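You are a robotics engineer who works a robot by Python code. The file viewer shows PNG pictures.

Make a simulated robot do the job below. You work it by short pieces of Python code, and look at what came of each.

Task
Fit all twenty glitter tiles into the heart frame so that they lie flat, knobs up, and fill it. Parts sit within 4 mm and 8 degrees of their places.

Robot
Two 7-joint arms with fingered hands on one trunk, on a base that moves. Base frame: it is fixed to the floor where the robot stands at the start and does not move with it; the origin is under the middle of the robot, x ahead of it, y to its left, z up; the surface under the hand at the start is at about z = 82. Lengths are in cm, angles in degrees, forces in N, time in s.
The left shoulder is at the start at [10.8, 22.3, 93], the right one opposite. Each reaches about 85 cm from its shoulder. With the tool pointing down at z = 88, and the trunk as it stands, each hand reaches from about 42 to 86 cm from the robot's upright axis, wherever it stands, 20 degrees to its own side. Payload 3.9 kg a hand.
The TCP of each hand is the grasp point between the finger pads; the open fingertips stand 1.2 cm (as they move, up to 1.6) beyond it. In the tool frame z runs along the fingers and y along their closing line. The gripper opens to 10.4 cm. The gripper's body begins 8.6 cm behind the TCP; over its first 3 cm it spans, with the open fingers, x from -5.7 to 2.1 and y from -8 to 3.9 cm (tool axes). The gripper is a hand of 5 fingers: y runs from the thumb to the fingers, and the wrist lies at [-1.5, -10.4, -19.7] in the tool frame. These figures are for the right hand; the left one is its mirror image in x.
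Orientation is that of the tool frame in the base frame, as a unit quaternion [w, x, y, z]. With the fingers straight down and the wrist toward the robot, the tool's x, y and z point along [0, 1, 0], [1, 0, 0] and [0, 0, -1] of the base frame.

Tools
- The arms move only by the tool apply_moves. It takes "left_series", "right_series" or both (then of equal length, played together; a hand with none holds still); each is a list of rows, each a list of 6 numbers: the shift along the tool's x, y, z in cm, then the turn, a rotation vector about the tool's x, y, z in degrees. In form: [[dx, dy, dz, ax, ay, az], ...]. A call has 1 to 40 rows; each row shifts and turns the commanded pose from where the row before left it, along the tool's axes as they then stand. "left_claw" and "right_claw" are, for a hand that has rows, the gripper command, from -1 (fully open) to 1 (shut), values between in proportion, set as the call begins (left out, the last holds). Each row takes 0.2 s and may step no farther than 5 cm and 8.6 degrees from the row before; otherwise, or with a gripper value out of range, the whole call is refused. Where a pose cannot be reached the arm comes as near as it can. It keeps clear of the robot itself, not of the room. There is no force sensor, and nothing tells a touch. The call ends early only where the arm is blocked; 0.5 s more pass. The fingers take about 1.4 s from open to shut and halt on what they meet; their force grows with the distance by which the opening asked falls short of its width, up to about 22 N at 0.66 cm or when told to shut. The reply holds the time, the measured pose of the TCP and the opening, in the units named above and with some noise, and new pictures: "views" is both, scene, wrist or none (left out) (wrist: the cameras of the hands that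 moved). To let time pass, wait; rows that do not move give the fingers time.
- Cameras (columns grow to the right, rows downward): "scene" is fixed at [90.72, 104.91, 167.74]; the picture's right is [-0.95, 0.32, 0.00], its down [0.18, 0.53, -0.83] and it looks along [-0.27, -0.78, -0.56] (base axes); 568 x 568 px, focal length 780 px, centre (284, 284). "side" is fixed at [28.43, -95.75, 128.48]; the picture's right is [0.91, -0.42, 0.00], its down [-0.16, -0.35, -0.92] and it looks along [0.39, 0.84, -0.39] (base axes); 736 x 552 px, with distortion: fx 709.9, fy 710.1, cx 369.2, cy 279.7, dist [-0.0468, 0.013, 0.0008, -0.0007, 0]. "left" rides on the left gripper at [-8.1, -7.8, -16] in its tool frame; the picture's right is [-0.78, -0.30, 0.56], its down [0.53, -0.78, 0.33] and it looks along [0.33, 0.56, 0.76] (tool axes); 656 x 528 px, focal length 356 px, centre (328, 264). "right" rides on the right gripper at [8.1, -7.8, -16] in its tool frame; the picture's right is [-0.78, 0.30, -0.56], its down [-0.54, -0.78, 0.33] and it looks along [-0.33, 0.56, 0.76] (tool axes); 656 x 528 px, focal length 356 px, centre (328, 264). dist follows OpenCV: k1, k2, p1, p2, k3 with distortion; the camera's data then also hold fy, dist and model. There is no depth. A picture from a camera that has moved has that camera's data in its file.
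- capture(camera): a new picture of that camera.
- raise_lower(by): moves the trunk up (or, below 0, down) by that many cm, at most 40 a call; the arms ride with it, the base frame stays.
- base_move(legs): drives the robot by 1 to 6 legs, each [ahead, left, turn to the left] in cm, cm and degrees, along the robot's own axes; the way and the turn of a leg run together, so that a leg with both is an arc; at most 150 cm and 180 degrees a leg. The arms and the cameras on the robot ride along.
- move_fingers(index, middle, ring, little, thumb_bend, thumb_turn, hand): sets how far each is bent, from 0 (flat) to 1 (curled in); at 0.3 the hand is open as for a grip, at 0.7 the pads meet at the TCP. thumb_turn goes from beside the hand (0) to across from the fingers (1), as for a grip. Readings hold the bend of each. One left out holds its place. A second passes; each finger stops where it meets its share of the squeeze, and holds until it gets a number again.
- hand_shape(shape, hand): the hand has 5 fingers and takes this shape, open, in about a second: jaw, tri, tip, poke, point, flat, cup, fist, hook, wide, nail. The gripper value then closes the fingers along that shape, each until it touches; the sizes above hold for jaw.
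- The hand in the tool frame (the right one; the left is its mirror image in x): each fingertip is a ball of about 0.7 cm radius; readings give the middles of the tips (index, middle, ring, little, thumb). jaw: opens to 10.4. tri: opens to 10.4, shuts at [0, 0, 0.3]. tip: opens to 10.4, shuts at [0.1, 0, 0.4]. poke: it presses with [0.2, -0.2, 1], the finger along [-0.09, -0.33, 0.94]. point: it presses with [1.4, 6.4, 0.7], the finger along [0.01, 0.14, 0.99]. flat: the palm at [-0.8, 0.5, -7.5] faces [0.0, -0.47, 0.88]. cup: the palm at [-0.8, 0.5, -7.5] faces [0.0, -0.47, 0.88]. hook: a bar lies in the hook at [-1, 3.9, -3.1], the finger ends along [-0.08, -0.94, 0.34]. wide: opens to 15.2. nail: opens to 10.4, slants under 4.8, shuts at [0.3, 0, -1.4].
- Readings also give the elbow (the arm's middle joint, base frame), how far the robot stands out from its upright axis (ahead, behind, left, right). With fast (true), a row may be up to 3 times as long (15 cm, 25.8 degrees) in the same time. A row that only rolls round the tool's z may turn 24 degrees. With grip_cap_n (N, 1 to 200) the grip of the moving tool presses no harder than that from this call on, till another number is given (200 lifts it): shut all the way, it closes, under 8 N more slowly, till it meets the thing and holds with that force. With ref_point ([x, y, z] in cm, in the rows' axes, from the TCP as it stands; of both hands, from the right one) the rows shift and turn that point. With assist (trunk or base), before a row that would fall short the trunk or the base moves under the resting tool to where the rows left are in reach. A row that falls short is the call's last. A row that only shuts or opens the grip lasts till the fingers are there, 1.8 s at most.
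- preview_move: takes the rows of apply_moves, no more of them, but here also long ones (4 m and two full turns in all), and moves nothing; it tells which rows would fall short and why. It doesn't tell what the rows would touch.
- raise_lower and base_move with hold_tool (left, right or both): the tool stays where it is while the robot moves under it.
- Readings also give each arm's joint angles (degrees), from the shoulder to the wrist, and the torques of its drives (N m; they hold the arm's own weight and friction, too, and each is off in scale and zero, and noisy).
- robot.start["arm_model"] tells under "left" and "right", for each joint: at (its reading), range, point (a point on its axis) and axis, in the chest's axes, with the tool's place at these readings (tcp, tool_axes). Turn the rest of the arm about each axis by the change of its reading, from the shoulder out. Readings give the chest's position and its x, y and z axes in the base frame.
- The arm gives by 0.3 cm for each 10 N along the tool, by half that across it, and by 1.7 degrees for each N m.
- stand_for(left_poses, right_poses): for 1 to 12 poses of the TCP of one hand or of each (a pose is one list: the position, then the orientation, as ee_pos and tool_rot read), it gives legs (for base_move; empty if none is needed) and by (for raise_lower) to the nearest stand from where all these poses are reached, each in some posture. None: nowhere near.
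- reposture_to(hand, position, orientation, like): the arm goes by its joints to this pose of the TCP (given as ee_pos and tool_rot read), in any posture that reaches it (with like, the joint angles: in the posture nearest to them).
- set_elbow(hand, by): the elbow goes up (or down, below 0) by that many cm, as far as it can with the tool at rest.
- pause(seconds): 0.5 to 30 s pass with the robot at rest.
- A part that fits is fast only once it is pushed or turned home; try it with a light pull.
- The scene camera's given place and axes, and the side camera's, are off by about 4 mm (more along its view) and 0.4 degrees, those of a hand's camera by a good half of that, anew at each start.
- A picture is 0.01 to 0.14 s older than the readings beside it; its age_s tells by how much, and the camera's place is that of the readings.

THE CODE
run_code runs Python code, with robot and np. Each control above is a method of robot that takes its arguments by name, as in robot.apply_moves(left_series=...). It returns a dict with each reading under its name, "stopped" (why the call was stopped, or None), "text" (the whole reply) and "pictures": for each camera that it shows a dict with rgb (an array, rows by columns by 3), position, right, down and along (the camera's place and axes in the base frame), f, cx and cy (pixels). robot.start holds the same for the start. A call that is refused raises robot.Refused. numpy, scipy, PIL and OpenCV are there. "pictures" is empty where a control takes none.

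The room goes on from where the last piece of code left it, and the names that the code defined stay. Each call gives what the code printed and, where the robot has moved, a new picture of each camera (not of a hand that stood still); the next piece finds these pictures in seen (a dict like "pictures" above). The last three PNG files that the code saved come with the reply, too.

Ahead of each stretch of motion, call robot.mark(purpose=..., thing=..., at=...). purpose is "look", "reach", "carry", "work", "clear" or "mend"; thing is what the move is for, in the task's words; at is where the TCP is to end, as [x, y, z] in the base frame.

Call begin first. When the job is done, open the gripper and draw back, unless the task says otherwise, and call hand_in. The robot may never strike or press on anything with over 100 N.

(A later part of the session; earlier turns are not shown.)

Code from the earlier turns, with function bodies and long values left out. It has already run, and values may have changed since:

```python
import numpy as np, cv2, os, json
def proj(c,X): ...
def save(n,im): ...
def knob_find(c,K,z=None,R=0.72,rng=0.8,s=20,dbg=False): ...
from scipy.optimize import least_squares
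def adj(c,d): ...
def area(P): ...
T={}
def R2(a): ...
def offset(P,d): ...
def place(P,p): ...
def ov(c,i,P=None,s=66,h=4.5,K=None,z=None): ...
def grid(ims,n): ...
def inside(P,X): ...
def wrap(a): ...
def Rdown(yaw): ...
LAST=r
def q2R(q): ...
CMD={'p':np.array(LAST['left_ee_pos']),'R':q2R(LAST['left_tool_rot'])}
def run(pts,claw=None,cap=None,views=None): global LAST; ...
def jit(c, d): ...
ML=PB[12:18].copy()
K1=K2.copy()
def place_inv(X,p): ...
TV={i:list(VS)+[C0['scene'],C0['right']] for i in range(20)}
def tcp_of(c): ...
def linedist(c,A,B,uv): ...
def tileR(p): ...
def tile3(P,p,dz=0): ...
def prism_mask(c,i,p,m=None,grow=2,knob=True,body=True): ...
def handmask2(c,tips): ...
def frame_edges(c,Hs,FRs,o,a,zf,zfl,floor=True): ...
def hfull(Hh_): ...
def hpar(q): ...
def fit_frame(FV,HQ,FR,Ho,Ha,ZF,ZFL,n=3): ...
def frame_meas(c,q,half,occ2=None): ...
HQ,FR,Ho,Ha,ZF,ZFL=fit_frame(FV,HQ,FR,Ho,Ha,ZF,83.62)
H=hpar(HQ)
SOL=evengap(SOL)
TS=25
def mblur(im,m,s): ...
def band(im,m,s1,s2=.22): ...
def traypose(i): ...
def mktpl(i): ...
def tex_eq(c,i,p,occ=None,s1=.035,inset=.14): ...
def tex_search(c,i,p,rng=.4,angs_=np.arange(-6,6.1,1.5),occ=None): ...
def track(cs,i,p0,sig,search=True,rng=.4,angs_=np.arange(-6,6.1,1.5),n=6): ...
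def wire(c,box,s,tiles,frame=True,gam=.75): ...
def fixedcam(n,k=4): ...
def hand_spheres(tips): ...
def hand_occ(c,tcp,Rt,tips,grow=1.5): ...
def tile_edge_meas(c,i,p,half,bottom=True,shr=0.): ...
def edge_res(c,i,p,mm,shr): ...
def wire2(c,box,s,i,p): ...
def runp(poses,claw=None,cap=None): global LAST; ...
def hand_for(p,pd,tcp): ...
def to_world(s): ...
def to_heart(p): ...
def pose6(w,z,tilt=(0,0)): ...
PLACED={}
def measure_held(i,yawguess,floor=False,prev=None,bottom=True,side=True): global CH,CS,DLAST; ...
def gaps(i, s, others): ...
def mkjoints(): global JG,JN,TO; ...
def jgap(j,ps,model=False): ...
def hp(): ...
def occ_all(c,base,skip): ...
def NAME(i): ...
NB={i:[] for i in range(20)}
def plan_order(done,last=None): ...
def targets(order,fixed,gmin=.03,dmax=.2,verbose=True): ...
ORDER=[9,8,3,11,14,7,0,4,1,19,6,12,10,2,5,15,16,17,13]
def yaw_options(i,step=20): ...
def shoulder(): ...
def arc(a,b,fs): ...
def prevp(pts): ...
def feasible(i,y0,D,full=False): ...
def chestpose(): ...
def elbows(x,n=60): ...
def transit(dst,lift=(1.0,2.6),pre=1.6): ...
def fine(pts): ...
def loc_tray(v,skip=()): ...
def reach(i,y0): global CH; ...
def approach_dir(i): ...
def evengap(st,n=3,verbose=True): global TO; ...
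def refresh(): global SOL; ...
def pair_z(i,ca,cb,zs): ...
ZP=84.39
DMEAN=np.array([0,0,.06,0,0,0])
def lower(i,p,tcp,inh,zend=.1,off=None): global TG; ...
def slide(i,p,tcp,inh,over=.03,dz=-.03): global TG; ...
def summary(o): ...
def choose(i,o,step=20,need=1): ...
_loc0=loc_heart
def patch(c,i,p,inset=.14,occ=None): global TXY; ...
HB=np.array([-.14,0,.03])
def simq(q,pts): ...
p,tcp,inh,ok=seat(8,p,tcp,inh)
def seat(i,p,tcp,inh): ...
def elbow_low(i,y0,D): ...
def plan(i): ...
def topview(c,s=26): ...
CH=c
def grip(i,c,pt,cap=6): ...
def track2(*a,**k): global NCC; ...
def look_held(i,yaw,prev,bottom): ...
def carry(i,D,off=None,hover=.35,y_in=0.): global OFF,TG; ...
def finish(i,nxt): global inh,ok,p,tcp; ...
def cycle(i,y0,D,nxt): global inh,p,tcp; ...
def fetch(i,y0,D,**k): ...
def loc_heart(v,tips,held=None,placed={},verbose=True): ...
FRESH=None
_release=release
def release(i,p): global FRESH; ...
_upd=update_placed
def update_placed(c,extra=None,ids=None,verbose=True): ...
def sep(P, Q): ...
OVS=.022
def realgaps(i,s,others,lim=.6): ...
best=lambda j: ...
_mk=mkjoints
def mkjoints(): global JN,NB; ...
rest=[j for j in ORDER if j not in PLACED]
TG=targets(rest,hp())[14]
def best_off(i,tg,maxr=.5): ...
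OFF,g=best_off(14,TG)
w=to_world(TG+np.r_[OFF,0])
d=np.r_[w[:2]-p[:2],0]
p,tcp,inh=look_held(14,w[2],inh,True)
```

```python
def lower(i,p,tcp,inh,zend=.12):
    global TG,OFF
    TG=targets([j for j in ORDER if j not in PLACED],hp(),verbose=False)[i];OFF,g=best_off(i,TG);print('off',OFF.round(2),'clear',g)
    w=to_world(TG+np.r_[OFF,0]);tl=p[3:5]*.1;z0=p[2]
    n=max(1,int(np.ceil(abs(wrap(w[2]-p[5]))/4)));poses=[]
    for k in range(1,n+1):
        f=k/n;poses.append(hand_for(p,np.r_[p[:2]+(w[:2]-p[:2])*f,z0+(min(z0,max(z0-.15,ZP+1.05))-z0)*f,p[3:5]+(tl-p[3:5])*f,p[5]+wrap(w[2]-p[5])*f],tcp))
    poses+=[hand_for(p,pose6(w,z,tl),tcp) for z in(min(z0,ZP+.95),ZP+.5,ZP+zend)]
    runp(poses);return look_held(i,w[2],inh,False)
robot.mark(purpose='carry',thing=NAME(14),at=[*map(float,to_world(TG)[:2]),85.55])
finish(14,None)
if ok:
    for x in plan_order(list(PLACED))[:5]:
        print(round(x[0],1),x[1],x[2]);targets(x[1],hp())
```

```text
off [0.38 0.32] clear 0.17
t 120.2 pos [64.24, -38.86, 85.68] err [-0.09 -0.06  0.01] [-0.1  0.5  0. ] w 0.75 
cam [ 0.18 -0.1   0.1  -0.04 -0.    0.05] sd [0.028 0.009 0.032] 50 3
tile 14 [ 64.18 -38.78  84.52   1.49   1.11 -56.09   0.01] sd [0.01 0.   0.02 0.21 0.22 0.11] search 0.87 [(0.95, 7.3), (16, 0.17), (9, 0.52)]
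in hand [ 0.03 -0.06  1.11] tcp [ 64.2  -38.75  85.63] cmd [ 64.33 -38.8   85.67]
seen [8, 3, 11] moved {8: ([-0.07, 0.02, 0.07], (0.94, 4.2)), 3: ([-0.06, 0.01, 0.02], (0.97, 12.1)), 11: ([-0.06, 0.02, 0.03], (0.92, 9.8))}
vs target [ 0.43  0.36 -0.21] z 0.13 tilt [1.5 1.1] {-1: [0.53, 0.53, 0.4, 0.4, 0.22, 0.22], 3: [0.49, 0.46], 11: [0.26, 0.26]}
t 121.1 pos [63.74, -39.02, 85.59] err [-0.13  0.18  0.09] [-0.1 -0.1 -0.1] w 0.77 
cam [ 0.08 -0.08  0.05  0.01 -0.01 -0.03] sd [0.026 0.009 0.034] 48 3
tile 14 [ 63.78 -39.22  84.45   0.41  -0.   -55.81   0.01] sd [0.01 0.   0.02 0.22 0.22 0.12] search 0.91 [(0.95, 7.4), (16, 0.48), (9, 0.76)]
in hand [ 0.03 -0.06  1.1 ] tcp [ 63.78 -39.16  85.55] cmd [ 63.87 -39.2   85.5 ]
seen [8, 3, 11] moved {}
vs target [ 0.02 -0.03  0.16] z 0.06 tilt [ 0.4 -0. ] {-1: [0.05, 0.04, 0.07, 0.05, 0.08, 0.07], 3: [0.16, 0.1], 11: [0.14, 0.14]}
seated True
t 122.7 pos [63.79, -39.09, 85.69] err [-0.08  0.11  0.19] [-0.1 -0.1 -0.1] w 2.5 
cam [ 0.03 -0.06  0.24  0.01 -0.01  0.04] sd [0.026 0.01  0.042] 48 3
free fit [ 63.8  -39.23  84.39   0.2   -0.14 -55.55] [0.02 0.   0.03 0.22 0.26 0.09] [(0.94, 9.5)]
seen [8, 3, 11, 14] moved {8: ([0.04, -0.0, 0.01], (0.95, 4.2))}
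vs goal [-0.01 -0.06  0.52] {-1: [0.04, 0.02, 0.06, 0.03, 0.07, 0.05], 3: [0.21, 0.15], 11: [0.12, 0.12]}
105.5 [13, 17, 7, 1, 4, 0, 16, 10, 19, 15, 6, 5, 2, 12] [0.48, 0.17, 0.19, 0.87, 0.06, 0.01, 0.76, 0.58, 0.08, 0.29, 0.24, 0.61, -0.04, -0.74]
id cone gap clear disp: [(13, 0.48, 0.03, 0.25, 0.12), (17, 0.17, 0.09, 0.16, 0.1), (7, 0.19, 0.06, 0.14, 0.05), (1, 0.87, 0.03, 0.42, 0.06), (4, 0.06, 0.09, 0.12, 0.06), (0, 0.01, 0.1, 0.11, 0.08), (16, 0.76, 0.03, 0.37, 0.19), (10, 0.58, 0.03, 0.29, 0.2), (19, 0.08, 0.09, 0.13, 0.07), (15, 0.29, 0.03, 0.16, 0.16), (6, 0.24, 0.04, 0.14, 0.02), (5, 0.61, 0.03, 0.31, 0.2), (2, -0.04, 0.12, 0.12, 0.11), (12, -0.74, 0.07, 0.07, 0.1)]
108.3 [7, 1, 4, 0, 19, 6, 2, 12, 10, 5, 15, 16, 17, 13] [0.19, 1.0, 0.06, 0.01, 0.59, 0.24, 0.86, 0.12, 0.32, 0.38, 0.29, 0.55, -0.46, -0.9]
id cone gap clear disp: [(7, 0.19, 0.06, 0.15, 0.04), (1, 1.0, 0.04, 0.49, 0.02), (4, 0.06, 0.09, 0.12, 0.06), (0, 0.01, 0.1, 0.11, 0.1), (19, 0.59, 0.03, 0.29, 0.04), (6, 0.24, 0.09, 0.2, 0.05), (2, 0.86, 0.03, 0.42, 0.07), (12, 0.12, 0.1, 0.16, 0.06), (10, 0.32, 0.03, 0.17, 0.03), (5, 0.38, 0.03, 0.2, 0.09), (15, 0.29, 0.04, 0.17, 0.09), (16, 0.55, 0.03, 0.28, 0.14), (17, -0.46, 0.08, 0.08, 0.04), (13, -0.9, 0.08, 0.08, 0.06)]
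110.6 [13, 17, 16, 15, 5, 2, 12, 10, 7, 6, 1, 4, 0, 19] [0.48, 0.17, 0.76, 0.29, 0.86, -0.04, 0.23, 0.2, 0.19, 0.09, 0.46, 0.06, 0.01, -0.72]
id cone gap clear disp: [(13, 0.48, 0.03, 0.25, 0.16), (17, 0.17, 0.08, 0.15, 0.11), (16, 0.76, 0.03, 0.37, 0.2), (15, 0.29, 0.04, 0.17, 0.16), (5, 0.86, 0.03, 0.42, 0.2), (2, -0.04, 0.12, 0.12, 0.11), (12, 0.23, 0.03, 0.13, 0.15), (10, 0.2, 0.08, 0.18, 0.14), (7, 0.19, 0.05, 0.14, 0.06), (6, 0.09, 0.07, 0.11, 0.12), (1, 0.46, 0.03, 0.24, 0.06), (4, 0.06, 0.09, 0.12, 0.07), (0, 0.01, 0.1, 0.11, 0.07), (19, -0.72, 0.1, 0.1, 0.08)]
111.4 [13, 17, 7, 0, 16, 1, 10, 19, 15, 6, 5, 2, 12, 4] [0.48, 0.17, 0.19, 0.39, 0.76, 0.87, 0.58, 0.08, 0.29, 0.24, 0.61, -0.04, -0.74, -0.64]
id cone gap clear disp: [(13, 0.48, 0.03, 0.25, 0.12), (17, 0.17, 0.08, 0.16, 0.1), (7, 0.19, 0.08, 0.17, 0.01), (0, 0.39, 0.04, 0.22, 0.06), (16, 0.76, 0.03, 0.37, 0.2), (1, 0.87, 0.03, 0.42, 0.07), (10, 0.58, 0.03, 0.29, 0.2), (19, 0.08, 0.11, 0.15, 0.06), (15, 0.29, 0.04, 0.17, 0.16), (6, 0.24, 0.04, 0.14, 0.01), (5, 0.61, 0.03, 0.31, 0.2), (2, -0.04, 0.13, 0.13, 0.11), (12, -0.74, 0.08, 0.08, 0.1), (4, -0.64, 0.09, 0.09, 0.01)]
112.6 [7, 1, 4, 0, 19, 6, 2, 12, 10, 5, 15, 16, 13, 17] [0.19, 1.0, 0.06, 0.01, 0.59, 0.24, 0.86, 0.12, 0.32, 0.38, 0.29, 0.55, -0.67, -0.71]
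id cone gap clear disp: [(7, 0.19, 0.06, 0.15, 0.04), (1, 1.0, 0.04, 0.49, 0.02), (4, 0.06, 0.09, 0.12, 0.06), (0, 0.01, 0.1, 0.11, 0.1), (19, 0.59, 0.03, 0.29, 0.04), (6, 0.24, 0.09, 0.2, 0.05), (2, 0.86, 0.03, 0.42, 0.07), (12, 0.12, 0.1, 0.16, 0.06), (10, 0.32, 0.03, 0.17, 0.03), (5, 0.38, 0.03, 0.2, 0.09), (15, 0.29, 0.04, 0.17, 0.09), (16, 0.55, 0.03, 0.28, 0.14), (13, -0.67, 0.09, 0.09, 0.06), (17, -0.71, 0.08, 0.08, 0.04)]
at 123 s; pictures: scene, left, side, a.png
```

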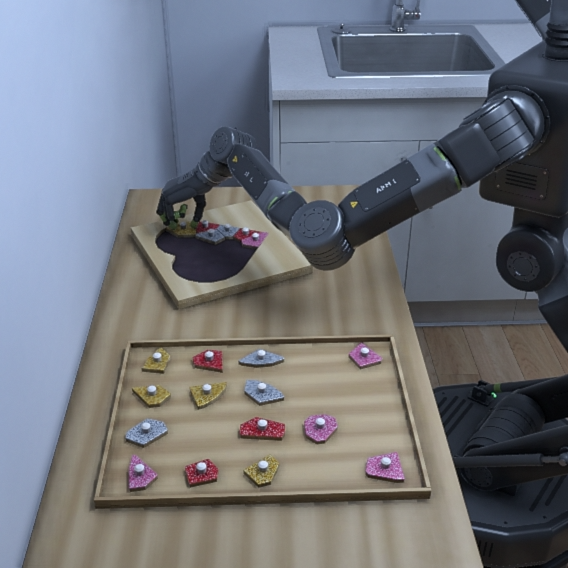

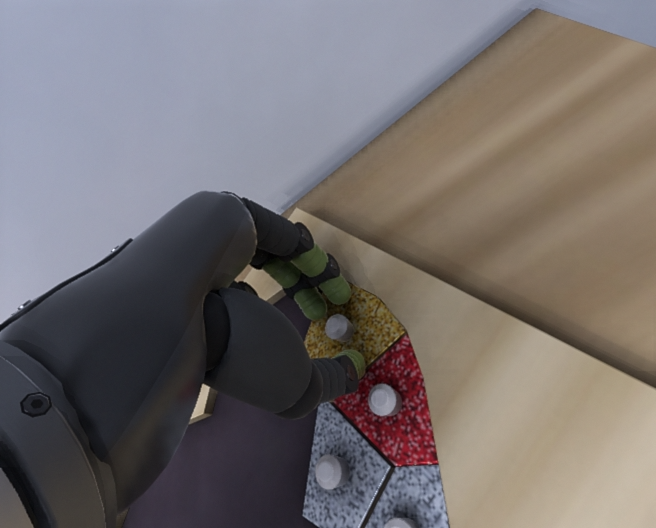

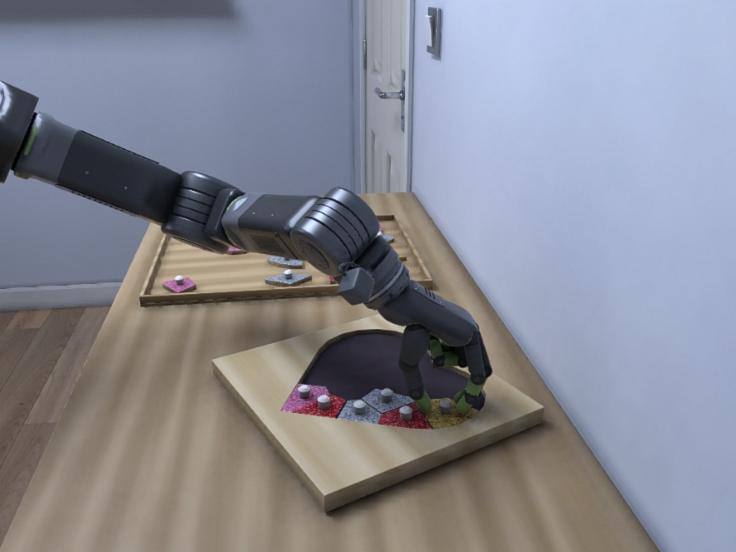

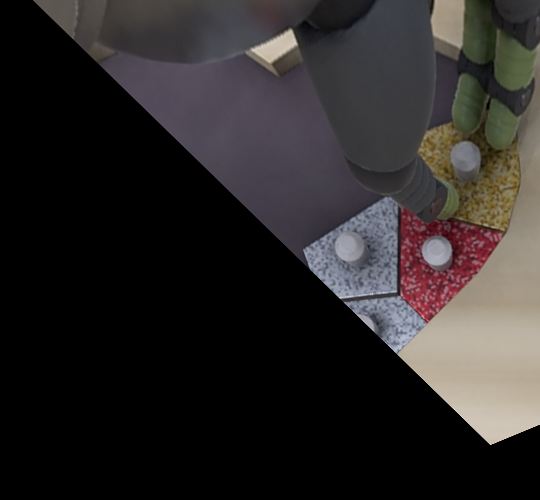

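```python
def clip(P,N,b):
    out=[]
    for A,B in zip(P,np.roll(P,-1,0)):
        da,db=A@N-b,B@N-b
        if da<=0: out.append(A)
        if da*db<0: out.append(A+(B-A)*da/(da-db))
    Q=np.array(out);return Q[np.linalg.norm(Q-np.roll(Q,1,0),axis=1)>.02]
def mkideal():
    global TI
    W={i:place(offset(T[i],-OVS),SOL[i]) for i in range(20)}
    for a,b,X0,X1,N in JN:
        if a>=0 and np.linalg.norm(X1-X0)<.45 and frozenset((a,b))!=frozenset((2,15)):
            m=(X0+X1)@N/2+(0 if 11 in(a,b) else .03)
            W[a]=clip(W[a],N,m-.05);W[b]=clip(W[b],-N,-m-.05)
    TI={i:place_inv(W[i],SOL[i]) for i in W}
mkideal()
def sepgrid(P,Q,Dg):
    def half(P,Q):
        E=np.roll(P,-1,0)-P;N=np.c_[E[:,1],-E[:,0]];N/=np.linalg.norm(N,axis=1)[:,None];return N,(Q@N.T).min(0)-(N*P).sum(1)
    N1,g1=half(P,Q);N2,g2=half(Q,P);return np.maximum((g1-Dg@N1.T).max(-1),(g2+Dg@N2.T).max(-1))
RAD=np.arange(0,.81,.05);ANG=np.radians(np.arange(0,360,7.5));DG=RAD[None,:,None]*np.c_[np.cos(ANG),np.sin(ANG)][:,None,:]
def wallgrid(P,Dg):
    Hc=H.astype(np.float32);f=lambda d:min(min(cv2.pointPolygonTest(Hc,(float(x),float(y)),True) for x,y in P+d),-inside(P+d,H[:1]).min(1)[0])
    return np.array([f(d) for d in Dg.reshape(-1,2)]).reshape(Dg.shape[:-1])
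def gapgrids(i,s,others):
    P=place(TI[i],s);o={j:sepgrid(P,place(TI[j],q),DG) for j,q in others.items() if j!=i and sep(P,place(TI[j],q))<.9};o[-1]=wallgrid(P,DG);return o
def bestclear(gs,cap=.3):
    g=np.min(gs,0);okp=np.minimum.accumulate(g,1)>min(g[0,0],.03)-.05;s=np.where(okp,np.minimum(g,cap)-.06*RAD,-9);k=np.unravel_index(s.argmax(),s.shape);return float(g[k]),DG[k]
GG={i:gapgrids(i,SOL[i],SOL) for i in range(20)}
def clear_nom(i,present): return bestclear([g for j,g in GG[i].items() if j<0 or j in present])[0]
def plan_order(done):
    rem=[i for i in range(20) if i not in done];n=len(rem);S=np.arange(1<<n);cost=[]
    for i in rem:
        nb=[j for j in GG[i] if j in rem];tab=np.array([(.2/max(.06,min(.3,clear_nom(i,set(done)|{j for k,j in enumerate(nb) if m>>k&1}))))**2 for m in range(1<<len(nb))])
        idx=np.zeros(1<<n,np.int32)
        for k,j in enumerate(nb): idx|=((S>>rem.index(j))&1).astype(np.int32)<<k
        cost.append(tab[idx])
    pc=np.array([bin(s).count('1') for s in S]);best=np.full(1<<n,1e9);best[0]=0;arg=np.zeros(1<<n,int)
    for l in range(n-1):
        s=S[pc==l]
        for k in range(n):
            t=s[(s>>k)&1==0];v=best[t]+cost[k][t];u=t|(1<<k);b=v<best[u];best[u[b]]=v[b];arg[u[b]]=k
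    out=[]
    for k in range(n):
        s=((1<<n)-1)^(1<<k);tot=best[s];o=[rem[k]]
        while s: o.append(rem[arg[s]]);s^=1<<int(arg[s])
        o=o[::-1];out.append((round(float(tot),1),o,[round(clear_nom(i,set(done)|set(o[:m])),2) for m,i in enumerate(o)]))
    return sorted(out)
for x in plan_order(list(PLACED))[:8]: print(x)
print({j:wrap(q-SOL[j]).round(2).tolist() for j,q in hp().items()})
```

```text
(17.6, [13, 7, 0, 17, 15, 16, 2, 5, 10, 1, 19, 6, 4, 12], [0.31, 0.22, 0.3, 0.18, 0.31, 0.19, 0.3, 0.1, 0.32, 0.32, 0.14, 0.28, 0.09, 0.03])
(19.7, [13, 7, 0, 17, 15, 16, 2, 5, 12, 10, 6, 1, 4, 19], [0.31, 0.22, 0.3, 0.18, 0.31, 0.19, 0.3, 0.1, 0.24, 0.23, 0.1, 0.32, 0.09, 0.07])
(20.6, [13, 7, 6, 17, 15, 16, 2, 12, 10, 1, 0, 19, 4, 5], [0.31, 0.22, 0.31, 0.18, 0.31, 0.19, 0.3, 0.19, 0.23, 0.32, 0.3, 0.07, 0.09, 0.07])
(20.8, [13, 7, 1, 0, 19, 17, 15, 16, 6, 2, 12, 5, 4, 10], [0.31, 0.22, 0.34, 0.3, 0.3, 0.18, 0.31, 0.19, 0.28, 0.3, 0.19, 0.07, 0.09, 0.06])
(20.9, [17, 15, 6, 2, 12, 5, 16, 10, 7, 1, 0, 19, 4, 13], [0.32, 0.31, 0.31, 0.3, 0.19, 0.12, 0.3, 0.32, 0.22, 0.32, 0.3, 0.07, 0.09, 0.06])
(22.0, [13, 7, 0, 17, 15, 16, 2, 5, 12, 10, 1, 19, 4, 6], [0.31, 0.22, 0.3, 0.18, 0.31, 0.19, 0.3, 0.1, 0.24, 0.23, 0.32, 0.08, 0.09, 0.07])
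(22.1, [13, 17, 15, 6, 2, 12, 5, 10, 7, 1, 0, 19, 4, 16], [0.31, 0.18, 0.31, 0.31, 0.3, 0.19, 0.12, 0.23, 0.22, 0.32, 0.3, 0.07, 0.09, 0.06])
(22.3, [7, 1, 0, 19, 6, 2, 12, 10, 5, 15, 16, 13, 4, 17], [0.22, 0.3, 0.3, 0.3, 0.28, 0.33, 0.19, 0.3, 0.28, 0.3, 0.32, 0.06, 0.09, 0.06])
{18: [-0.16, -0.0, -0.2], 9: [-0.16, 0.08, -0.37], 8: [-0.08, -0.11, -0.25], 3: [-0.09, -0.08, -0.1], 11: [0.04, 0.06, 0.06], 14: [-0.01, -0.06, 0.52]}
at 123 s; pictures: none, as the robot has not moved
```

```python
from scipy.optimize import minimize
def targets(order,fixed,gmin=.03,dmax=.22,verbose=True,ret=False):
    ids=list(order);n=len(ids);ix={i:k for k,i in enumerate(ids)};rank={**{j:-1 for j in fixed},-1:-1,**ix}
    A=[];B=[];b0=[];own=[];wt=[]
    for j in JN:
        a,b,X0,X1,N=j
        if a not in ix and b not in ix: continue
        g=jgap(j,{o:fixed.get(o,SOL[o]) for o in(a,b) if o>=0});ow=a if rank[a]>rank[b] else b
        for X,gg in zip((X0,X1),g):
            row=np.zeros(5*n)
            for o,sg in((a,-1),(b,1)):
                if o in ix: v=X-SOL[o][:2];row[3*ix[o]:3*ix[o]+3]=sg*np.array([N[0],N[1],(N[1]*v[0]-N[0]*v[1])/3])
            r2=row.copy();r2[3*n+2*ix[ow]:3*n+2*ix[ow]+2]=N*(1 if ow==b else -1)
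            A.append(row);B.append(r2);b0.append(gg);own.append(ow);wt.append(2. if ow==ids[-1] else 1.)
    A=np.array(A);B=np.array(B);b0=np.array(b0);own=np.array(own);wt=np.array(wt)
    def f(x):
        g=A@x+b0;z=-(B@x+b0-.15)/.05;e=wt*np.where(z<3,np.exp(np.minimum(z,3)),20.09*(z-2));de=wt*np.exp(np.minimum(z,3));v=np.clip(gmin-g,0,None)
        X=x[:3*n].reshape(-1,3);O=x[3*n:].reshape(-1,2);dn=np.linalg.norm(X[:,:2],axis=1)+1e-9;ov_=np.clip(dn-dmax,0,None);on=np.linalg.norm(O,axis=1)+1e-9;oo=np.clip(on-.5,0,None)
        G_=np.zeros_like(X);G_[:,:2]=X[:,:2]*(6e4*ov_/dn)[:,None];G_[:,2]=60*X[:,2];G_+=16*X
        return e.sum()+3e4*(v**2).sum()+8*(X**2).sum()+3e4*(ov_**2).sum()+30*(X[:,2]**2).sum()+1e3*(oo**2).sum()+.3*(O**2).sum(),B.T@(-de/.05)+A.T@(-6e4*v)+np.r_[G_.ravel(),(O*(2e3*oo/on+.6)[:,None]).ravel()]
    s=minimize(f,np.zeros(5*n),jac=True,method='L-BFGS-B',options=dict(maxiter=5000,maxfun=10000));x=s.x;cl_=B@x+b0
    out={i:SOL[i]+x[3*k:3*k+3]*[1,1,57.3/3] for k,i in enumerate(ids)}
    if verbose: print(round(s.fun),'id clear disp:',[(i,round(float(cl_[own==i].min()),2),round(float(np.linalg.norm(out[i][:2]-SOL[i][:2])),2)) for i in ids if (own==i).any()][:verbose if verbose is not True else 20])
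    return (out,s.fun) if ret else out
for o in([13,17,15,16,2,5,10,1,7,4,0,19,6,12],[13,17,15,16,2,5,10,1,7,4,0,19,12,6],[13,17,15,16,2,5,12,10,6,1,7,4,0,19],[13,17,15,16,2,5,12,10,1,7,4,0,6,19],[13,7,4,0,1,17,15,16,10,19,6,2,5,12],[13,7,1,4,0,17,15,16,10,19,6,5,2,12],[13,7,1,4,0,17,16,15,10,19,6,12,5,2],[13,7,1,4,0,17,16,15,10,19,6,12,2,5],[7,4,0,1,19,6,12,10,2,5,15,16,17,13],[7,1,4,0,19,6,2,12,10,5,15,16,17,13]):
    targets(o,hp())
```

```text
27 id clear disp: [(13, 0.32, 0.18), (17, 0.19, 0.07), (15, 0.36, 0.14), (16, 0.21, 0.22), (2, 0.25, 0.08), (5, 0.21, 0.22), (10, 0.36, 0.22), (1, 0.26, 0.02), (7, 0.19, 0.07), (4, 0.14, 0.17), (0, 0.18, 0.04), (19, 0.22, 0.13), (6, 0.22, 0.16), (12, 0.17, 0.0)]
31 id clear disp: [(13, 0.32, 0.18), (17, 0.19, 0.08), (15, 0.35, 0.12), (16, 0.22, 0.22), (2, 0.24, 0.1), (5, 0.2, 0.19), (10, 0.37, 0.22), (1, 0.26, 0.03), (7, 0.19, 0.07), (4, 0.15, 0.17), (0, 0.19, 0.04), (19, 0.22, 0.13), (12, 0.17, 0.22), (6, 0.16, 0.01)]
27 id clear disp: [(13, 0.32, 0.18), (17, 0.19, 0.07), (15, 0.35, 0.09), (16, 0.23, 0.22), (2, 0.24, 0.08), (5, 0.2, 0.16), (12, 0.26, 0.21), (10, 0.22, 0.17), (6, 0.19, 0.22), (1, 0.3, 0.1), (7, 0.2, 0.06), (4, 0.15, 0.19), (0, 0.19, 0.11), (19, 0.16, 0.0)]
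27 id clear disp: [(13, 0.32, 0.18), (17, 0.19, 0.07), (15, 0.35, 0.09), (16, 0.23, 0.22), (2, 0.24, 0.08), (5, 0.2, 0.16), (12, 0.26, 0.21), (10, 0.22, 0.17), (1, 0.3, 0.1), (7, 0.2, 0.06), (4, 0.15, 0.19), (0, 0.19, 0.11), (6, 0.19, 0.22), (19, 0.16, 0.0)]
29 id clear disp: [(13, 0.32, 0.18), (7, 0.2, 0.07), (4, 0.17, 0.13), (0, 0.16, 0.05), (1, 0.19, 0.08), (17, 0.18, 0.08), (15, 0.36, 0.16), (16, 0.21, 0.19), (10, 0.32, 0.22), (19, 0.18, 0.13), (6, 0.22, 0.17), (2, 0.27, 0.07), (5, 0.18, 0.22), (12, 0.18, 0.0)]
26 id clear disp: [(13, 0.32, 0.18), (7, 0.19, 0.07), (1, 0.42, 0.02), (4, 0.14, 0.17), (0, 0.19, 0.04), (17, 0.19, 0.06), (15, 0.35, 0.12), (16, 0.22, 0.15), (10, 0.32, 0.22), (19, 0.22, 0.13), (6, 0.23, 0.14), (5, 0.35, 0.22), (2, 0.19, 0.21), (12, 0.18, 0.0)]
26 id clear disp: [(13, 0.33, 0.14), (7, 0.19, 0.07), (1, 0.42, 0.04), (4, 0.15, 0.18), (0, 0.19, 0.04), (17, 0.17, 0.13), (16, 0.41, 0.22), (15, 0.24, 0.21), (10, 0.32, 0.22), (19, 0.22, 0.12), (6, 0.21, 0.17), (12, 0.19, 0.2), (5, 0.2, 0.22), (2, 0.18, 0.01)]
25 id clear disp: [(13, 0.33, 0.15), (7, 0.19, 0.07), (1, 0.42, 0.01), (4, 0.14, 0.16), (0, 0.18, 0.04), (17, 0.17, 0.14), (16, 0.41, 0.21), (15, 0.24, 0.22), (10, 0.32, 0.22), (19, 0.21, 0.13), (6, 0.21, 0.16), (12, 0.19, 0.19), (2, 0.17, 0.1), (5, 0.18, 0.0)]
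28 id clear disp: [(7, 0.2, 0.07), (4, 0.17, 0.13), (0, 0.16, 0.04), (1, 0.31, 0.1), (19, 0.32, 0.11), (6, 0.26, 0.05), (12, 0.39, 0.13), (10, 0.26, 0.14), (2, 0.2, 0.07), (5, 0.28, 0.16), (15, 0.27, 0.14), (16, 0.36, 0.22), (17, 0.19, 0.22), (13, 0.14, 0.0)]
31 id clear disp: [(7, 0.18, 0.07), (1, 0.41, 0.02), (4, 0.13, 0.15), (0, 0.18, 0.04), (19, 0.33, 0.11), (6, 0.24, 0.08), (2, 0.44, 0.07), (12, 0.2, 0.07), (10, 0.25, 0.16), (5, 0.28, 0.14), (15, 0.25, 0.14), (16, 0.37, 0.22), (17, 0.19, 0.22), (13, 0.14, 0.0)]
at 123 s; pictures: none, as the robot has not moved
```

```python
ORDER=[13,7,4,0,1,17,15,16,10,19,6,5,2,12];SOFT=[]
_targets=targets
def targets(order,fixed,**k):
    soft=[j for j in SOFT if j in fixed];return _targets(soft+list(order),{j:q for j,q in fixed.items() if j not in soft},**k)
def best_off(i,tg,maxr=.6):
    o=hp();rs=np.arange(0,maxr+.01,.025);an=np.radians(np.arange(0,360,5));D=(rs[None,:,None]*np.c_[np.cos(an),np.sin(an)][:,None,:]).reshape(-1,2);g=np.full(len(D),9.);near=set()
    for j in JN:
        a,b,X0,X1,N=j;k=b if a==i else a
        if i not in(a,b) or (k>=0 and k not in o): continue
        near.add(k);g=np.minimum(g,jgap(j,{i:tg,**({k:o[k]} if k>=0 else {})}).min()+D@N*(1 if b==i else -1))
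    P=place(TI[i],tg)
    for k,q in o.items():
        if k not in near and k!=i: g=np.minimum(g,sepgrid(P,place(TI[k],q),D))
    k=(np.minimum(g,.27)-.05*np.linalg.norm(D,axis=1)).argmax();return D[k],round(float(g[k]),2)
def mingap(i,p): 
    g=gaps(i,to_heart(p),hp());return min(min(v) for v in g.values()) if g else 9
def align(i,p,tcp,z):
    w=to_world(TG+np.r_[OFF,0]);tl=p[3:5]*.1;n=max(1,int(np.ceil(abs(wrap(w[2]-p[5]))/4)))
    return [hand_for(p,np.r_[p[:2]+(w[:2]-p[:2])*f,p[2]+(z-p[2])*f,p[3:5]+(tl-p[3:5])*f,p[5]+wrap(w[2]-p[5])*f],tcp) for f in np.arange(1,n+1)/n],w,tl
def lower(i,p,tcp,inh,zend=.12):
    global TG,OFF
    TG=targets([j for j in ORDER if j not in PLACED],hp(),verbose=False)[i];OFF,g=best_off(i,TG);print('off',OFF.round(2),'clear',g)
    if g<.26:
        for k in range(3):
            e=wrap(to_heart(p)-TG-np.r_[OFF,0])
            if mingap(i,p)>min(g-.05,.15) and np.abs(p[3:5]).max()<1.6 and p[2]<ZP+1.15: break
            poses,w,tl=align(i,p,tcp,ZP+.97);runp(poses);p,tcp,inh=look_held(i,w[2],inh,True);OFF,g=best_off(i,TG)
            if mingap(i,p)>min(g-.08,.1): break
    poses,w,tl=align(i,p,tcp,min(p[2],max(p[2]-.15,ZP+1.05)))
    if g<.26 and mingap(i,p)>.06: poses=[]
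    poses+=[hand_for(p,pose6(w,z,tl),tcp) for z in(min(p[2]-.05,ZP+.88),ZP+.5,ZP+zend)]
    runp(poses);return look_held(i,w[2],inh,False)
def carry(i,D,off=None,hover=.35,y_in=0.):
    global TG,OFF
    TG=targets([j for j in ORDER if j not in PLACED],hp(),verbose=False)[i];OFF,g=best_off(i,TG)
    w=to_world(TG+np.r_[OFF,0]);y1=CMD['yaw']+D+wrap(w[2]-y_in-D)
    xy=w[:2]-Rdown(y1)[:2,:2]@[0,.1];robot.mark(purpose='carry',thing=NAME(i),at=[*map(float,to_world(TG)[:2]),85.55])
    e=np.r_[xy,ZF+hover+2.02,y1];e[:3]-=HB
    r=run(fine(transit(e,lift=(.8,2.4))));print(r['left_fingertips'][:2],'goal shift',wrap(TG-SOL[i]).round(2),'off',OFF.round(2),g)
    return look_held(i,w[2],None,True)
plan(13)
```

```text
D -48.7 ok at [-140, -120, -100, -80, -60, -40, -20, 0, 20, 40, 60, 80, 100, 120, 140] wall []
elbow {(-48, -140): 101, (-48, -120): 101, (-48, -100): 101, (-48, -80): 101, (-48, -60): 101, (-48, -40): 101, (-48, -20): 101, (-48, 0): 101, (-48, 20): 97, (-48, 40): 97, (-48, 60): 101, (-48, 80): 101, (-48, 100): 101, (-48, 120): 101, (-48, 140): 101} yaw now -23
at 123 s; pictures: scene, side
```

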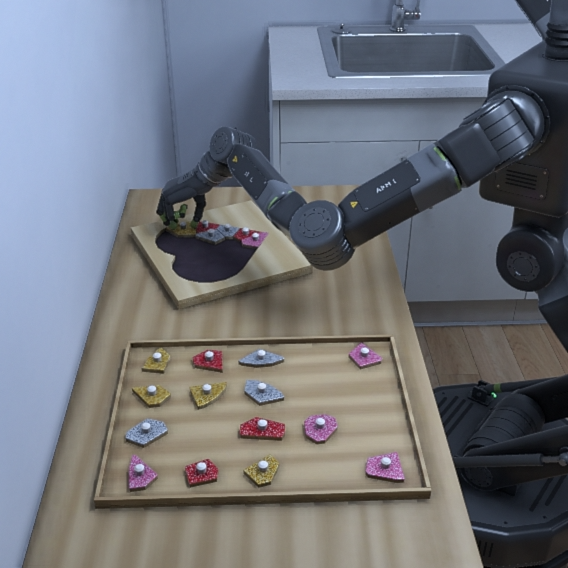

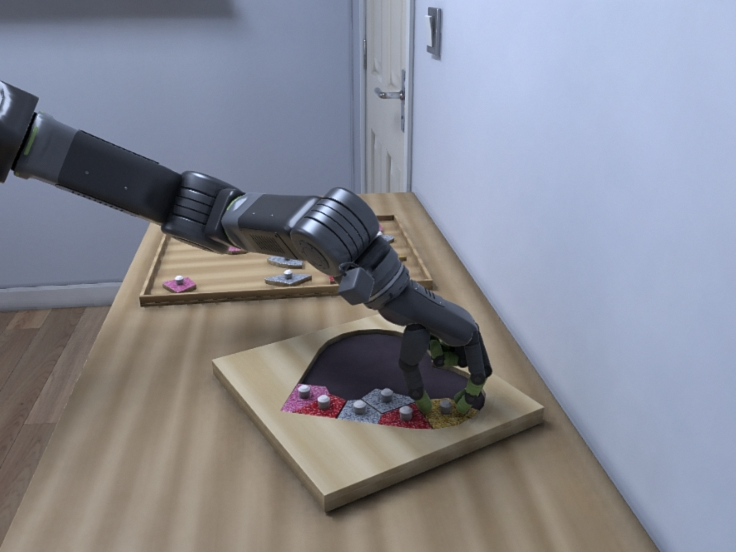

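```python
SOFT=[11];cycle(13,15,-48.7,7);SOFT=[]
```

```text
t 128.1 pos [57.35, 25.01, 86.82] err [-0.09  0.2  -0.08] [-0.4  0.3 -0.1] w 2.38 elb [28.18, 28.54, 130.17] q [50, 137, -105, 114, 37, -21, 100] 
tray (array([-0.04,  0.09,  0.08, -0.05, -0.06,  0.01]), 7, np.float64(0.12)) tcp [57.25 25.05 86.85] cmd [57.44 24.81 86.9 ]
tile in tray off [ 0.   -0.   -0.   -0.01  0.01  0.01] [(0.97, 12.4)]
oversize 0.022 rms 0.026 worst [(17, 18, 0.1), (0, 7, 0.1), (-1, 0, 0.09), (17, 18, -0.09), (0, 7, -0.08), (-1, 12, -0.05)]
t 129.1 pos [57.41, 24.91, 84.83] err [-0.2   0.27  0.15] [-0.4  0.3 -0.1] w 2.38 elb [28.49, 29.38, 127.96] q [55, 135, -108, 113, 33, -23, 100] 
knob in tool [-0.01  0.14  1.23] [0.01 0.02 0.03] [(0.92, 7.8)]
t 130.7 pos [57.42, 24.91, 84.83] err [-0.19  0.27  0.15] [-0.3  0.2 -0. ] w 0.68 elb [28.49, 29.38, 127.96] q [55, 135, -108, 113, 33, -23, 100] 
[[-0.83, 0.98, 0.47], [0.9, 0.88, 0.39], [2.55, -0.67, -6.04], [3.64, -0.69, -6.57], [-0.1, -1.24, 0.25]]
t 135.6 pos [56.46, -29.59, 86.71] err [-0.13  0.25  0.02] [-0.3 -0.2  0.2] w 0.72 elb [47.18, 7.65, 101.1] q [37, 59, -34, 110, 36, -81, 56] 
[[-0.86, 0.95, 0.29], [0.9, 0.88, 0.39]] goal shift [-0.15 -0.11  0.11] off [0.26 0.37] 0.27
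cam [ 0.16  0.02  0.1   0.12 -0.16  0.1 ] sd [0.004 0.009 0.009] 124 6
tile 13 [ 56.55 -29.81  85.43  -2.2   -3.42 -50.61   0.01] sd [0.01 0.01 0.02 0.45 0.36 0.2 ] search 0.75 [(0.92, 5.8), (19, 0.29), (10, 0.27)]
in hand [-0.09  0.08  1.21] tcp [ 56.53 -29.69  86.64] cmd [ 56.59 -29.84  86.69]
seen [18, 9, 8, 3, 11, 14] moved {18: ([0.05, -0.08, -0.04], (0.95, 11.8)), 9: ([0.04, -0.07, -0.07], (0.97, 10.0)), 3: ([-0.04, 0.02, -0.01], (0.98, 11.1))}
vs target [ 0.29  0.45 -1.79] z 1.04 tilt [-2.2 -3.4] {9: [0.44, 0.5], 8: [0.59, 0.63], 11: [0.31, 0.39], 18: [0.28, 0.24]}
off [0.32 0.38] clear 0.28
t 136.8 pos [56.61, -29.79, 85.81] err [-0.1   0.15  0.03] [-0.  -0.1 -0.2] w 0.72 
cam [ 0.03 -0.13  0.03  0.06 -0.11  0.02] sd [0.004 0.008 0.008] 122 6
tile 13 [ 56.57 -30.01  84.54  -0.23  -0.56 -49.16   0.01] sd [0.02 0.01 0.03 0.45 0.38 0.19] search 0.86 [(0.91, 5.8), (11, 0.18), (3, 0.32)]
in hand [-0.1   0.07  1.2 ] tcp [ 56.62 -29.93  85.73] cmd [ 56.71 -29.94  85.78]
seen [18, 9, 8, 3, 11, 14] moved {}
vs target [ 0.27  0.25 -0.34] z 0.15 tilt [-0.2 -0.6] {9: [0.4, 0.39], 8: [0.43, 0.43], 11: [0.15, 0.17], 18: [0.29, 0.29]}
t 137.4 pos [56.14, -30.06, 85.66] err [-0.31  0.18  0.06] [ 0.1 -0.  -0.1] w 0.83 
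cam [-0.09 -0.15  0.1   0.04 -0.07  0.01] sd [0.004 0.008 0.008] 125 6
tile 13 [ 56.31 -30.19  84.43   0.45   0.79 -48.8    0.02] sd [0.02 0.01 0.03 0.39 0.37 0.17] search 0.83 [(0.91, 5.8), (11, 0.15), (1, 0.37)]
in hand [-0.09  0.08  1.17] tcp [ 56.36 -30.11  85.61] cmd [ 56.45 -30.24  85.6 ]
seen [18, 9, 8, 3, 11, 14] moved {}
vs target [-0.01  0.1   0.  ] z 0.04 tilt [0.5 0.8] {9: [0.08, 0.06], 8: [0.18, 0.18], 11: [0.11, 0.12], 18: [0.04, 0.05]}
seated True
t 139.0 pos [56.13, -30.06, 85.67] err [-0.32  0.18  0.07] [ 0.1 -0.  -0.1] w 2.37 
cam [-0.1  -0.15  0.11  0.04 -0.08  0.02] sd [0.004 0.008 0.008] 125 6
free fit [ 56.27 -30.22  84.39   0.16  -0.11 -51.13] [0.02 0.01 0.04 0.31 0.33 0.11] [(0.92, 8.0)]
seen [18, 9, 8, 3, 11, 14, 13] moved {13: ([-0.05, -0.02, -2.36], (0.92, 8.0))}
vs goal [-0.2  -0.03 -2.24] {9: [0.01, 0.09], 8: [0.12, 0.17], 11: [0.05, 0.16], 18: [0.08, 0.01]}
D -243.1 ok at [] wall [60, 80, 100, 120, 140, 160, 180]
D 116.9 ok at [-140, -120, -100, -80] wall [-60, -40, -20]
elbow {(116, -140): 102, (116, -120): 102, (116, -100): 101, (116, -80): 102} yaw now -32
at 139 s; pictures: scene, left, side, a.png
```

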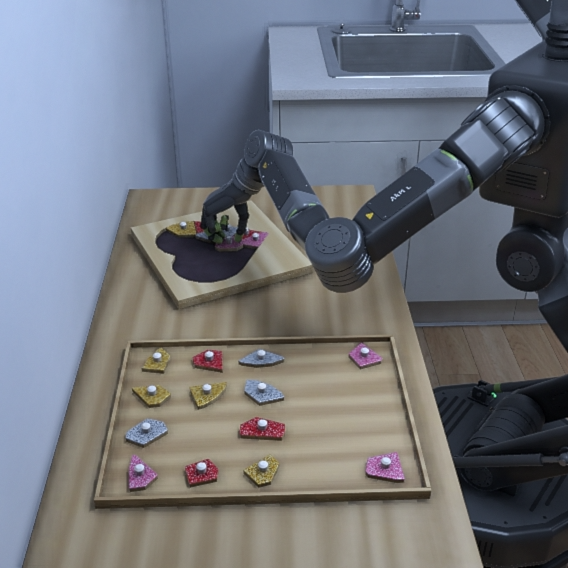

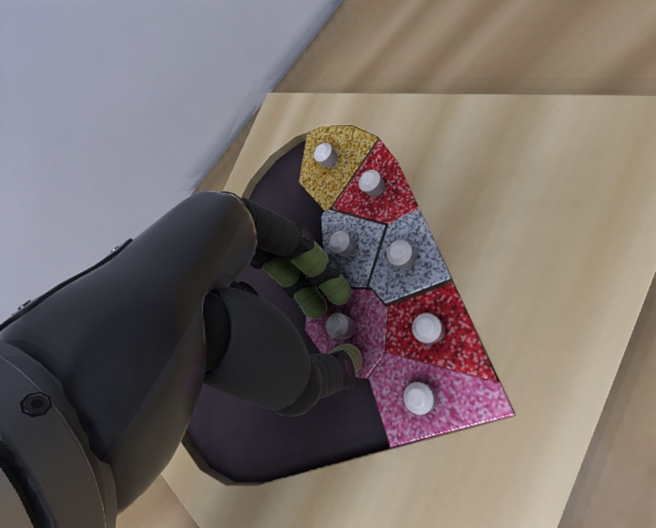

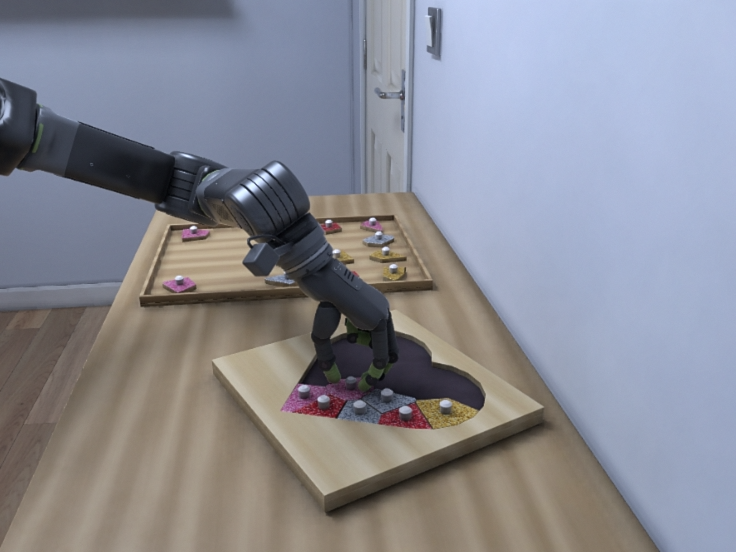

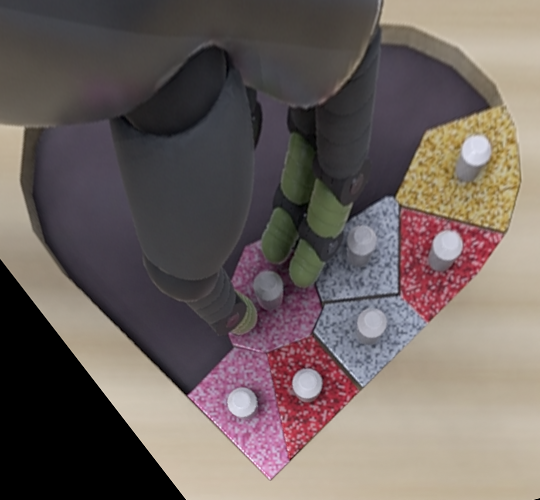

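```python
cycle(7,-108,116.9,4)
```

```text
t 143.2 pos [63.18, 14.6, 86.93] err [-0.27  0.18  0.03] [ 0.   0.1 -0.1] w 2.29 elb [39.97, 25.37, 118.07] q [69, 108, -98, 64, 149, -78, -113] 
tray (array([-0.07, -0.15,  0.15, -0.  ,  0.02, -0.01]), 2, np.float64(0.01)) tcp [63.28 14.36 86.83] cmd [63.45 14.42 86.9 ]
tile in tray off [-0.    0.   -0.01  0.13  0.08  0.03] [(0.97, 11.7)]
oversize 0.022 rms 0.025 worst [(17, 18, 0.1), (0, 7, 0.09), (17, 18, -0.09), (-1, 0, 0.09), (0, 7, -0.06), (-1, 17, 0.05)]
t 144.1 pos [63.33, 14.73, 84.72] err [-0.35  0.26  0.03] [ 0.   0.2 -0.1] w 2.29 elb [40.46, 24.76, 117.61] q [70, 106, -102, 62, 151, -76, -116] 
knob in tool [0.03 0.15 1.3 ] [0.01 0.01 0.02] [(0.93, 9.3)]
t 145.0 pos [63.59, 14.47, 84.83] err [-0.17  0.08  0.14] [ 0.   0.1 -0.1] w 0.9 elb [40.58, 24.71, 117.71] q [70, 106, -102, 62, 151, -76, -116] 
[[-0.86, 1.08, 0.37], [0.82, 1.09, 0.26], [2.51, -0.72, -5.71], [3.56, -0.8, -6.34], [-0.04, -1.21, 0.31]]
t 150.2 pos [68.03, -36.06, 86.84] err [-0.12  0.27  0.15] [-0.2  0.1  0. ] w 0.77 elb [48.03, -7.16, 104.77] q [68, 41, -58, 67, 30, -91, 83] 
[[-0.74, 0.89, 0.4], [0.93, 1.06, 0.27]] goal shift [ 0.06 -0.02  0.21] off [-0.16  0.58] 0.21
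cam [ 0.07 -0.01 -0.03 -0.13 -0.06  0.17] sd [0.026 0.006 0.031] 61 3
tile 7 [ 68.1  -36.07  85.54   1.22  -1.98 109.16   0.01] sd [0.01 0.01 0.03 0.34 0.44 0.15] search 0.81 [(0.92, 5.4), (22, 0.26), (6, 0.33)]
in hand [-0.01  0.08  1.18] tcp [ 68.02 -36.07  86.72] cmd [ 68.15 -36.33  86.69]
seen [3, 11, 14] moved {3: ([0.05, 0.03, -0.02], (0.95, 8.0)), 11: ([0.06, 0.03, -0.07], (0.9, 4.5)), 14: ([0.05, 0.03, -0.08], (0.97, 20.6))}
vs target [-0.14  0.82 -7.96] z 1.15 tilt [ 1.2 -2. ] {-1: [1.1, 1.26, 0.73, 1.06, 0.26, 0.6, -0.12, 0.1], 14: [0.44, -0.14]}
off [-0.1   0.59] clear 0.19
t 151.1 pos [68.08, -36.39, 86.72] err [-0.17  0.14  0.2 ] [ 0.1 -0.1 -0.1] w 0.77 
cam [ 0.22  0.08 -0.19  0.07  0.03  0.03] sd [0.028 0.007 0.037] 56 3
tile 7 [ 68.16 -36.25  85.26   0.4   -0.23 116.92   0.01] sd [0.01 0.01 0.03 0.3  0.42 0.14] search 0.88 [(0.93, 5.4), (22, 0.24), (6, 0.39)]
in hand [-0.02  0.07  1.16] tcp [ 68.12 -36.23  86.42] cmd [ 68.25 -36.53  86.52]
seen [3, 11, 14] moved {3: ([0.12, 0.07, 0.0], (0.93, 7.6)), 11: ([0.12, 0.05, -0.16], (0.87, 5.2)), 14: ([0.1, 0.07, -0.07], (0.96, 20.6))}
vs target [-0.1   0.63 -0.29] z 0.87 tilt [ 0.4 -0.2] {-1: [0.67, 0.67, 0.56, 0.56, 0.39, 0.39, 0.19, 0.19], 14: [0.13, 0.11]}
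t 152.1 pos [68.1, -36.34, 85.85] err [-0.2   0.21  0.09] [-0.  -0.1  0. ] w 0.77 
cam [ 0.2   0.08 -0.02  0.09  0.04 -0.01] sd [0.022 0.007 0.035] 52 3
tile 7 [ 68.24 -36.22  84.5    0.04  -0.16 117.45   0.01] sd [0.01 0.01 0.03 0.31 0.46 0.14] search 0.88 [(0.93, 5.4), (13, 0.21), (3, 0.25)]
in hand [-0.02  0.08  1.17] tcp [ 68.2  -36.19  85.67] cmd [ 68.3  -36.55  85.76]
seen [3, 11, 14] moved {3: ([-0.05, 0.01, 0.02], (0.93, 7.1)), 11: ([-0.05, 0.02, 0.04], (0.88, 4.7)), 14: ([-0.04, 0.01, 0.05], (0.97, 20.6))}
vs target [-0.02  0.65  0.24] z 0.11 tilt [ 0.  -0.2] {-1: [0.64, 0.63, 0.51, 0.49, 0.34, 0.32, 0.13, 0.12], 14: [0.24, 0.25]}
t 152.7 pos [68.11, -36.92, 85.73] err [-0.3   0.26  0.11] [ 0.1 -0.1  0.1] w 0.72 
cam [ 0.1   0.17 -0.02 -0.01 -0.03  0.08] sd [0.019 0.008 0.032] 48 3
tile 7 [ 68.29 -36.8   84.37   1.19  -0.77 117.36   0.02] sd [0.01 0.02 0.03 0.35 0.5  0.15] search 0.85 [(0.92, 5.4), (13, 0.38), (3, 0.23)]
in hand [-0.01  0.1   1.17] tcp [ 68.22 -36.79  85.54] cmd [ 68.41 -37.18  85.62]
seen [3, 11, 14] moved {3: ([-0.0, 0.06, 0.03], (0.93, 7.0)), 11: ([-0.0, 0.06, 0.02], (0.89, 4.6)), 14: ([-0.01, 0.06, -0.08], (0.97, 19.5))}
vs target [-0.05  0.03 -0.23] z -0.02 tilt [ 1.2 -0.8] {-1: [0.12, 0.11, 0.12, 0.1, 0.11, 0.09, 0.1, 0.09], 14: [0.03, 0.04]}
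seated True
t 154.1 pos [68.1, -36.94, 85.73] err [-0.31  0.24  0.11] [ 0.  -0.2  0.1] w 2.11 
cam [ 0.1   0.17 -0.01  0.   -0.    0.07] sd [0.019 0.008 0.031] 50 3
free fit [ 68.24 -36.86  84.35  -0.25   0.35 117.18] [0.01 0.02 0.05 0.3  0.35 0.09] [(0.92, 8.5)]
seen [3, 11, 14, 7] moved {7: ([-0.07, -0.07, -0.16], (0.92, 8.5))}
vs goal [-0.04 -0.01  0.29] {-1: [0.1, 0.09, 0.12, 0.1, 0.14, 0.12, 0.15, 0.14], 14: [-0.03, -0.01]}
D -49.6 ok at [-80, -60, -40, -20, 80, 100, 120] wall [-140, -120, -100, 140]
elbow {(-49, -80): 105, (-49, -60): 105, (-49, -40): 105, (-49, -20): 105, (-49, 80): 104, (-49, 100): 104, (-49, 120): 104} yaw now 18
at 154 s; pictures: scene, left, side, a.png
```

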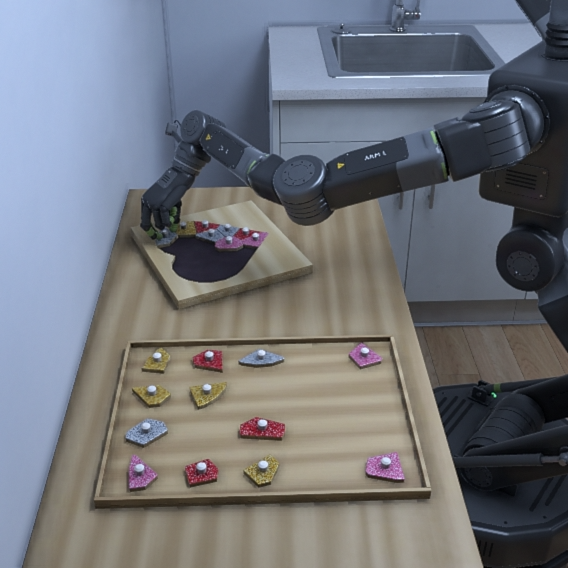

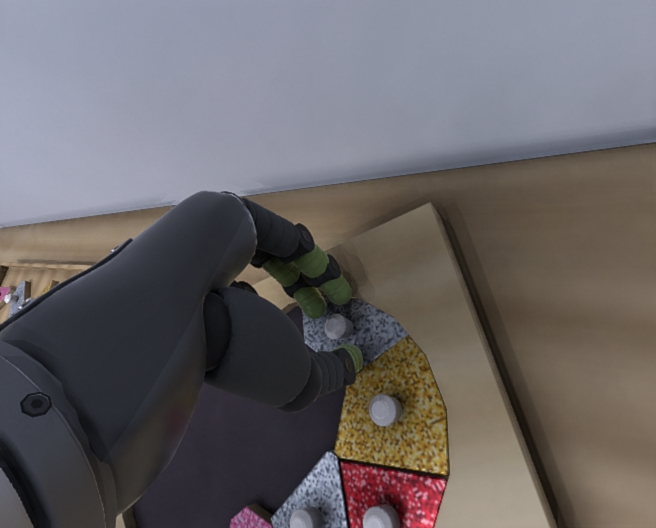

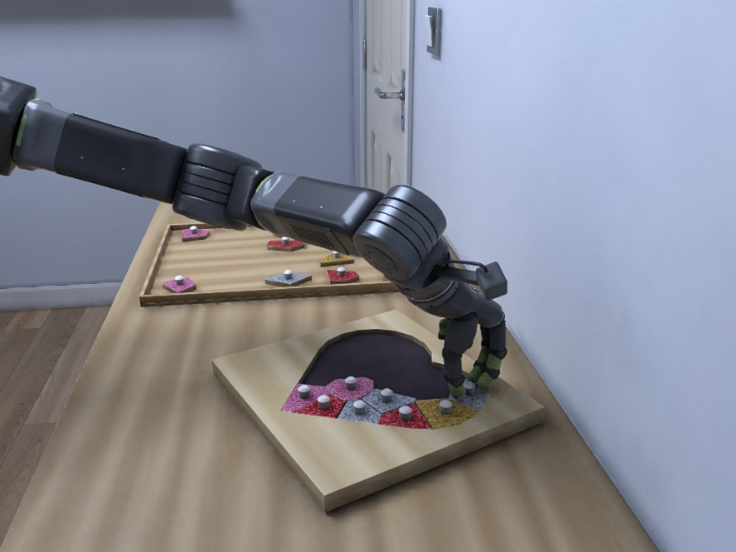

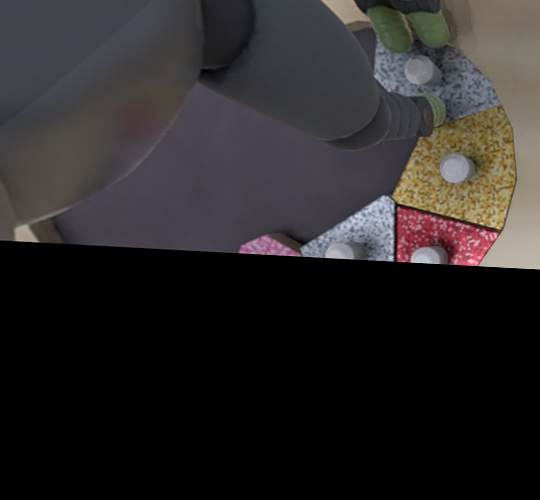

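```python
def side_check(occ=None,apply=False):
    s_=fixedcam('side',8);tcp,Rt=np.array(LAST['left_ee_pos']),q2R(LAST['left_tool_rot']);o=hand_occ(s_,tcp,Rt,LAST['left_fingertips'],3);ho=o.copy()
    for j,q in PLACED.items(): prism_mask(s_,j,q,o,grow=0)
    s_['occ']=o;mm=frame_meas(s_,(H,FR,Ho,Ha,ZF,ZFL),1.8)
    def r(x):
        E=frame_edges(s_,H,FR,Ho+x[:2],Ha+x[2],ZF,ZFL);return linedist(s_,np.array([E[j][2] for j,_,_ in mm]),np.array([E[j][3] for j,_,_ in mm]),np.array([m[1] for m in mm]))/.25
    s=least_squares(r,np.zeros(3),loss='soft_l1');print('frame shift',s.x.round(3),len(mm),(s.fun.std()*.25).round(2));out={}
    for j,q in PLACED.items():
        cc=dict(s_);cc['occ']=occ_all(s_,ho,j);im,m,sv_=patch(cc,j,q);u=proj(s_,q[:3]+[0,0,1]).round().astype(int)
        k=knob_find(s_,np.r_[q[:2],ZP+1.075]) if not ho[u[1]-8:u[1]+9,u[0]-8:u[0]+9].any() else None
        t=None
        if m.sum()/TS**2>4:
            pj,sd,info,sc=track([cc],j,q,[.2,.2,.004,.05,.05,2],True,.32,np.arange(-3,3.1,1.5),n=5);t=(wrap(to_heart(pj)-SOL[j]).round(2).tolist(),info[0][0]);out[j]=(pj,info[0][0],sd)
        print(j,'stored',wrap(to_heart(q)-SOL[j]).round(2),'knob',None if k is None else ((k[2][:2]-Ho)@R2(Ha)-SOL[j][:2]).round(2),'texture',t)
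    return s_,out
s_,out=side_check()
im=cv2.resize(CH['f32'],None,fx=1.5,fy=1.5,interpolation=cv2.INTER_CUBIC)*1.4
for j,uv,g in CH['mm']: cv2.circle(im,tuple(((uv+.5)*1.5-.5).round().astype(int).tolist()),2,(0,255,0),-1)
save('a.png',im[250:,400:])
```

```text
frame shift [-0.008  0.006 -0.057] 81 0.27
18 stored [-0.13 -0.08  0.09] knob [-0.16  0.  ] texture ([-0.15, -0.13, 0.17], 0.69)
9 stored [-0.15  0.   -0.35] knob [-0.2  -0.03] texture ([-0.16, -0.05, -0.24], 0.77)
8 stored [-0.09 -0.12 -0.18] knob [-0.11 -0.11] texture ([-0.08, -0.18, -0.53], 0.76)
3 stored [-0.03  0.13 -0.06] knob [-0.17 -0.14] texture ([-0.13, -0.12, -0.2], 0.75)
11 stored [0.14 0.21 0.03] knob [0.05 0.02] texture ([0.03, -0.04, 0.03], 0.71)
14 stored [0.05 0.12 0.01] knob None texture ([-0.03, -0.15, -0.02], 0.74)
13 stored [-0.2  -0.03 -2.24] knob [-0.17 -0.02] texture ([-0.19, -0.09, -2.41], 0.71)
7 stored [-0.04 -0.01  0.29] knob None texture ([-0.08, -0.26, 0.44], 0.69)
at 154 s; pictures: a.png
```

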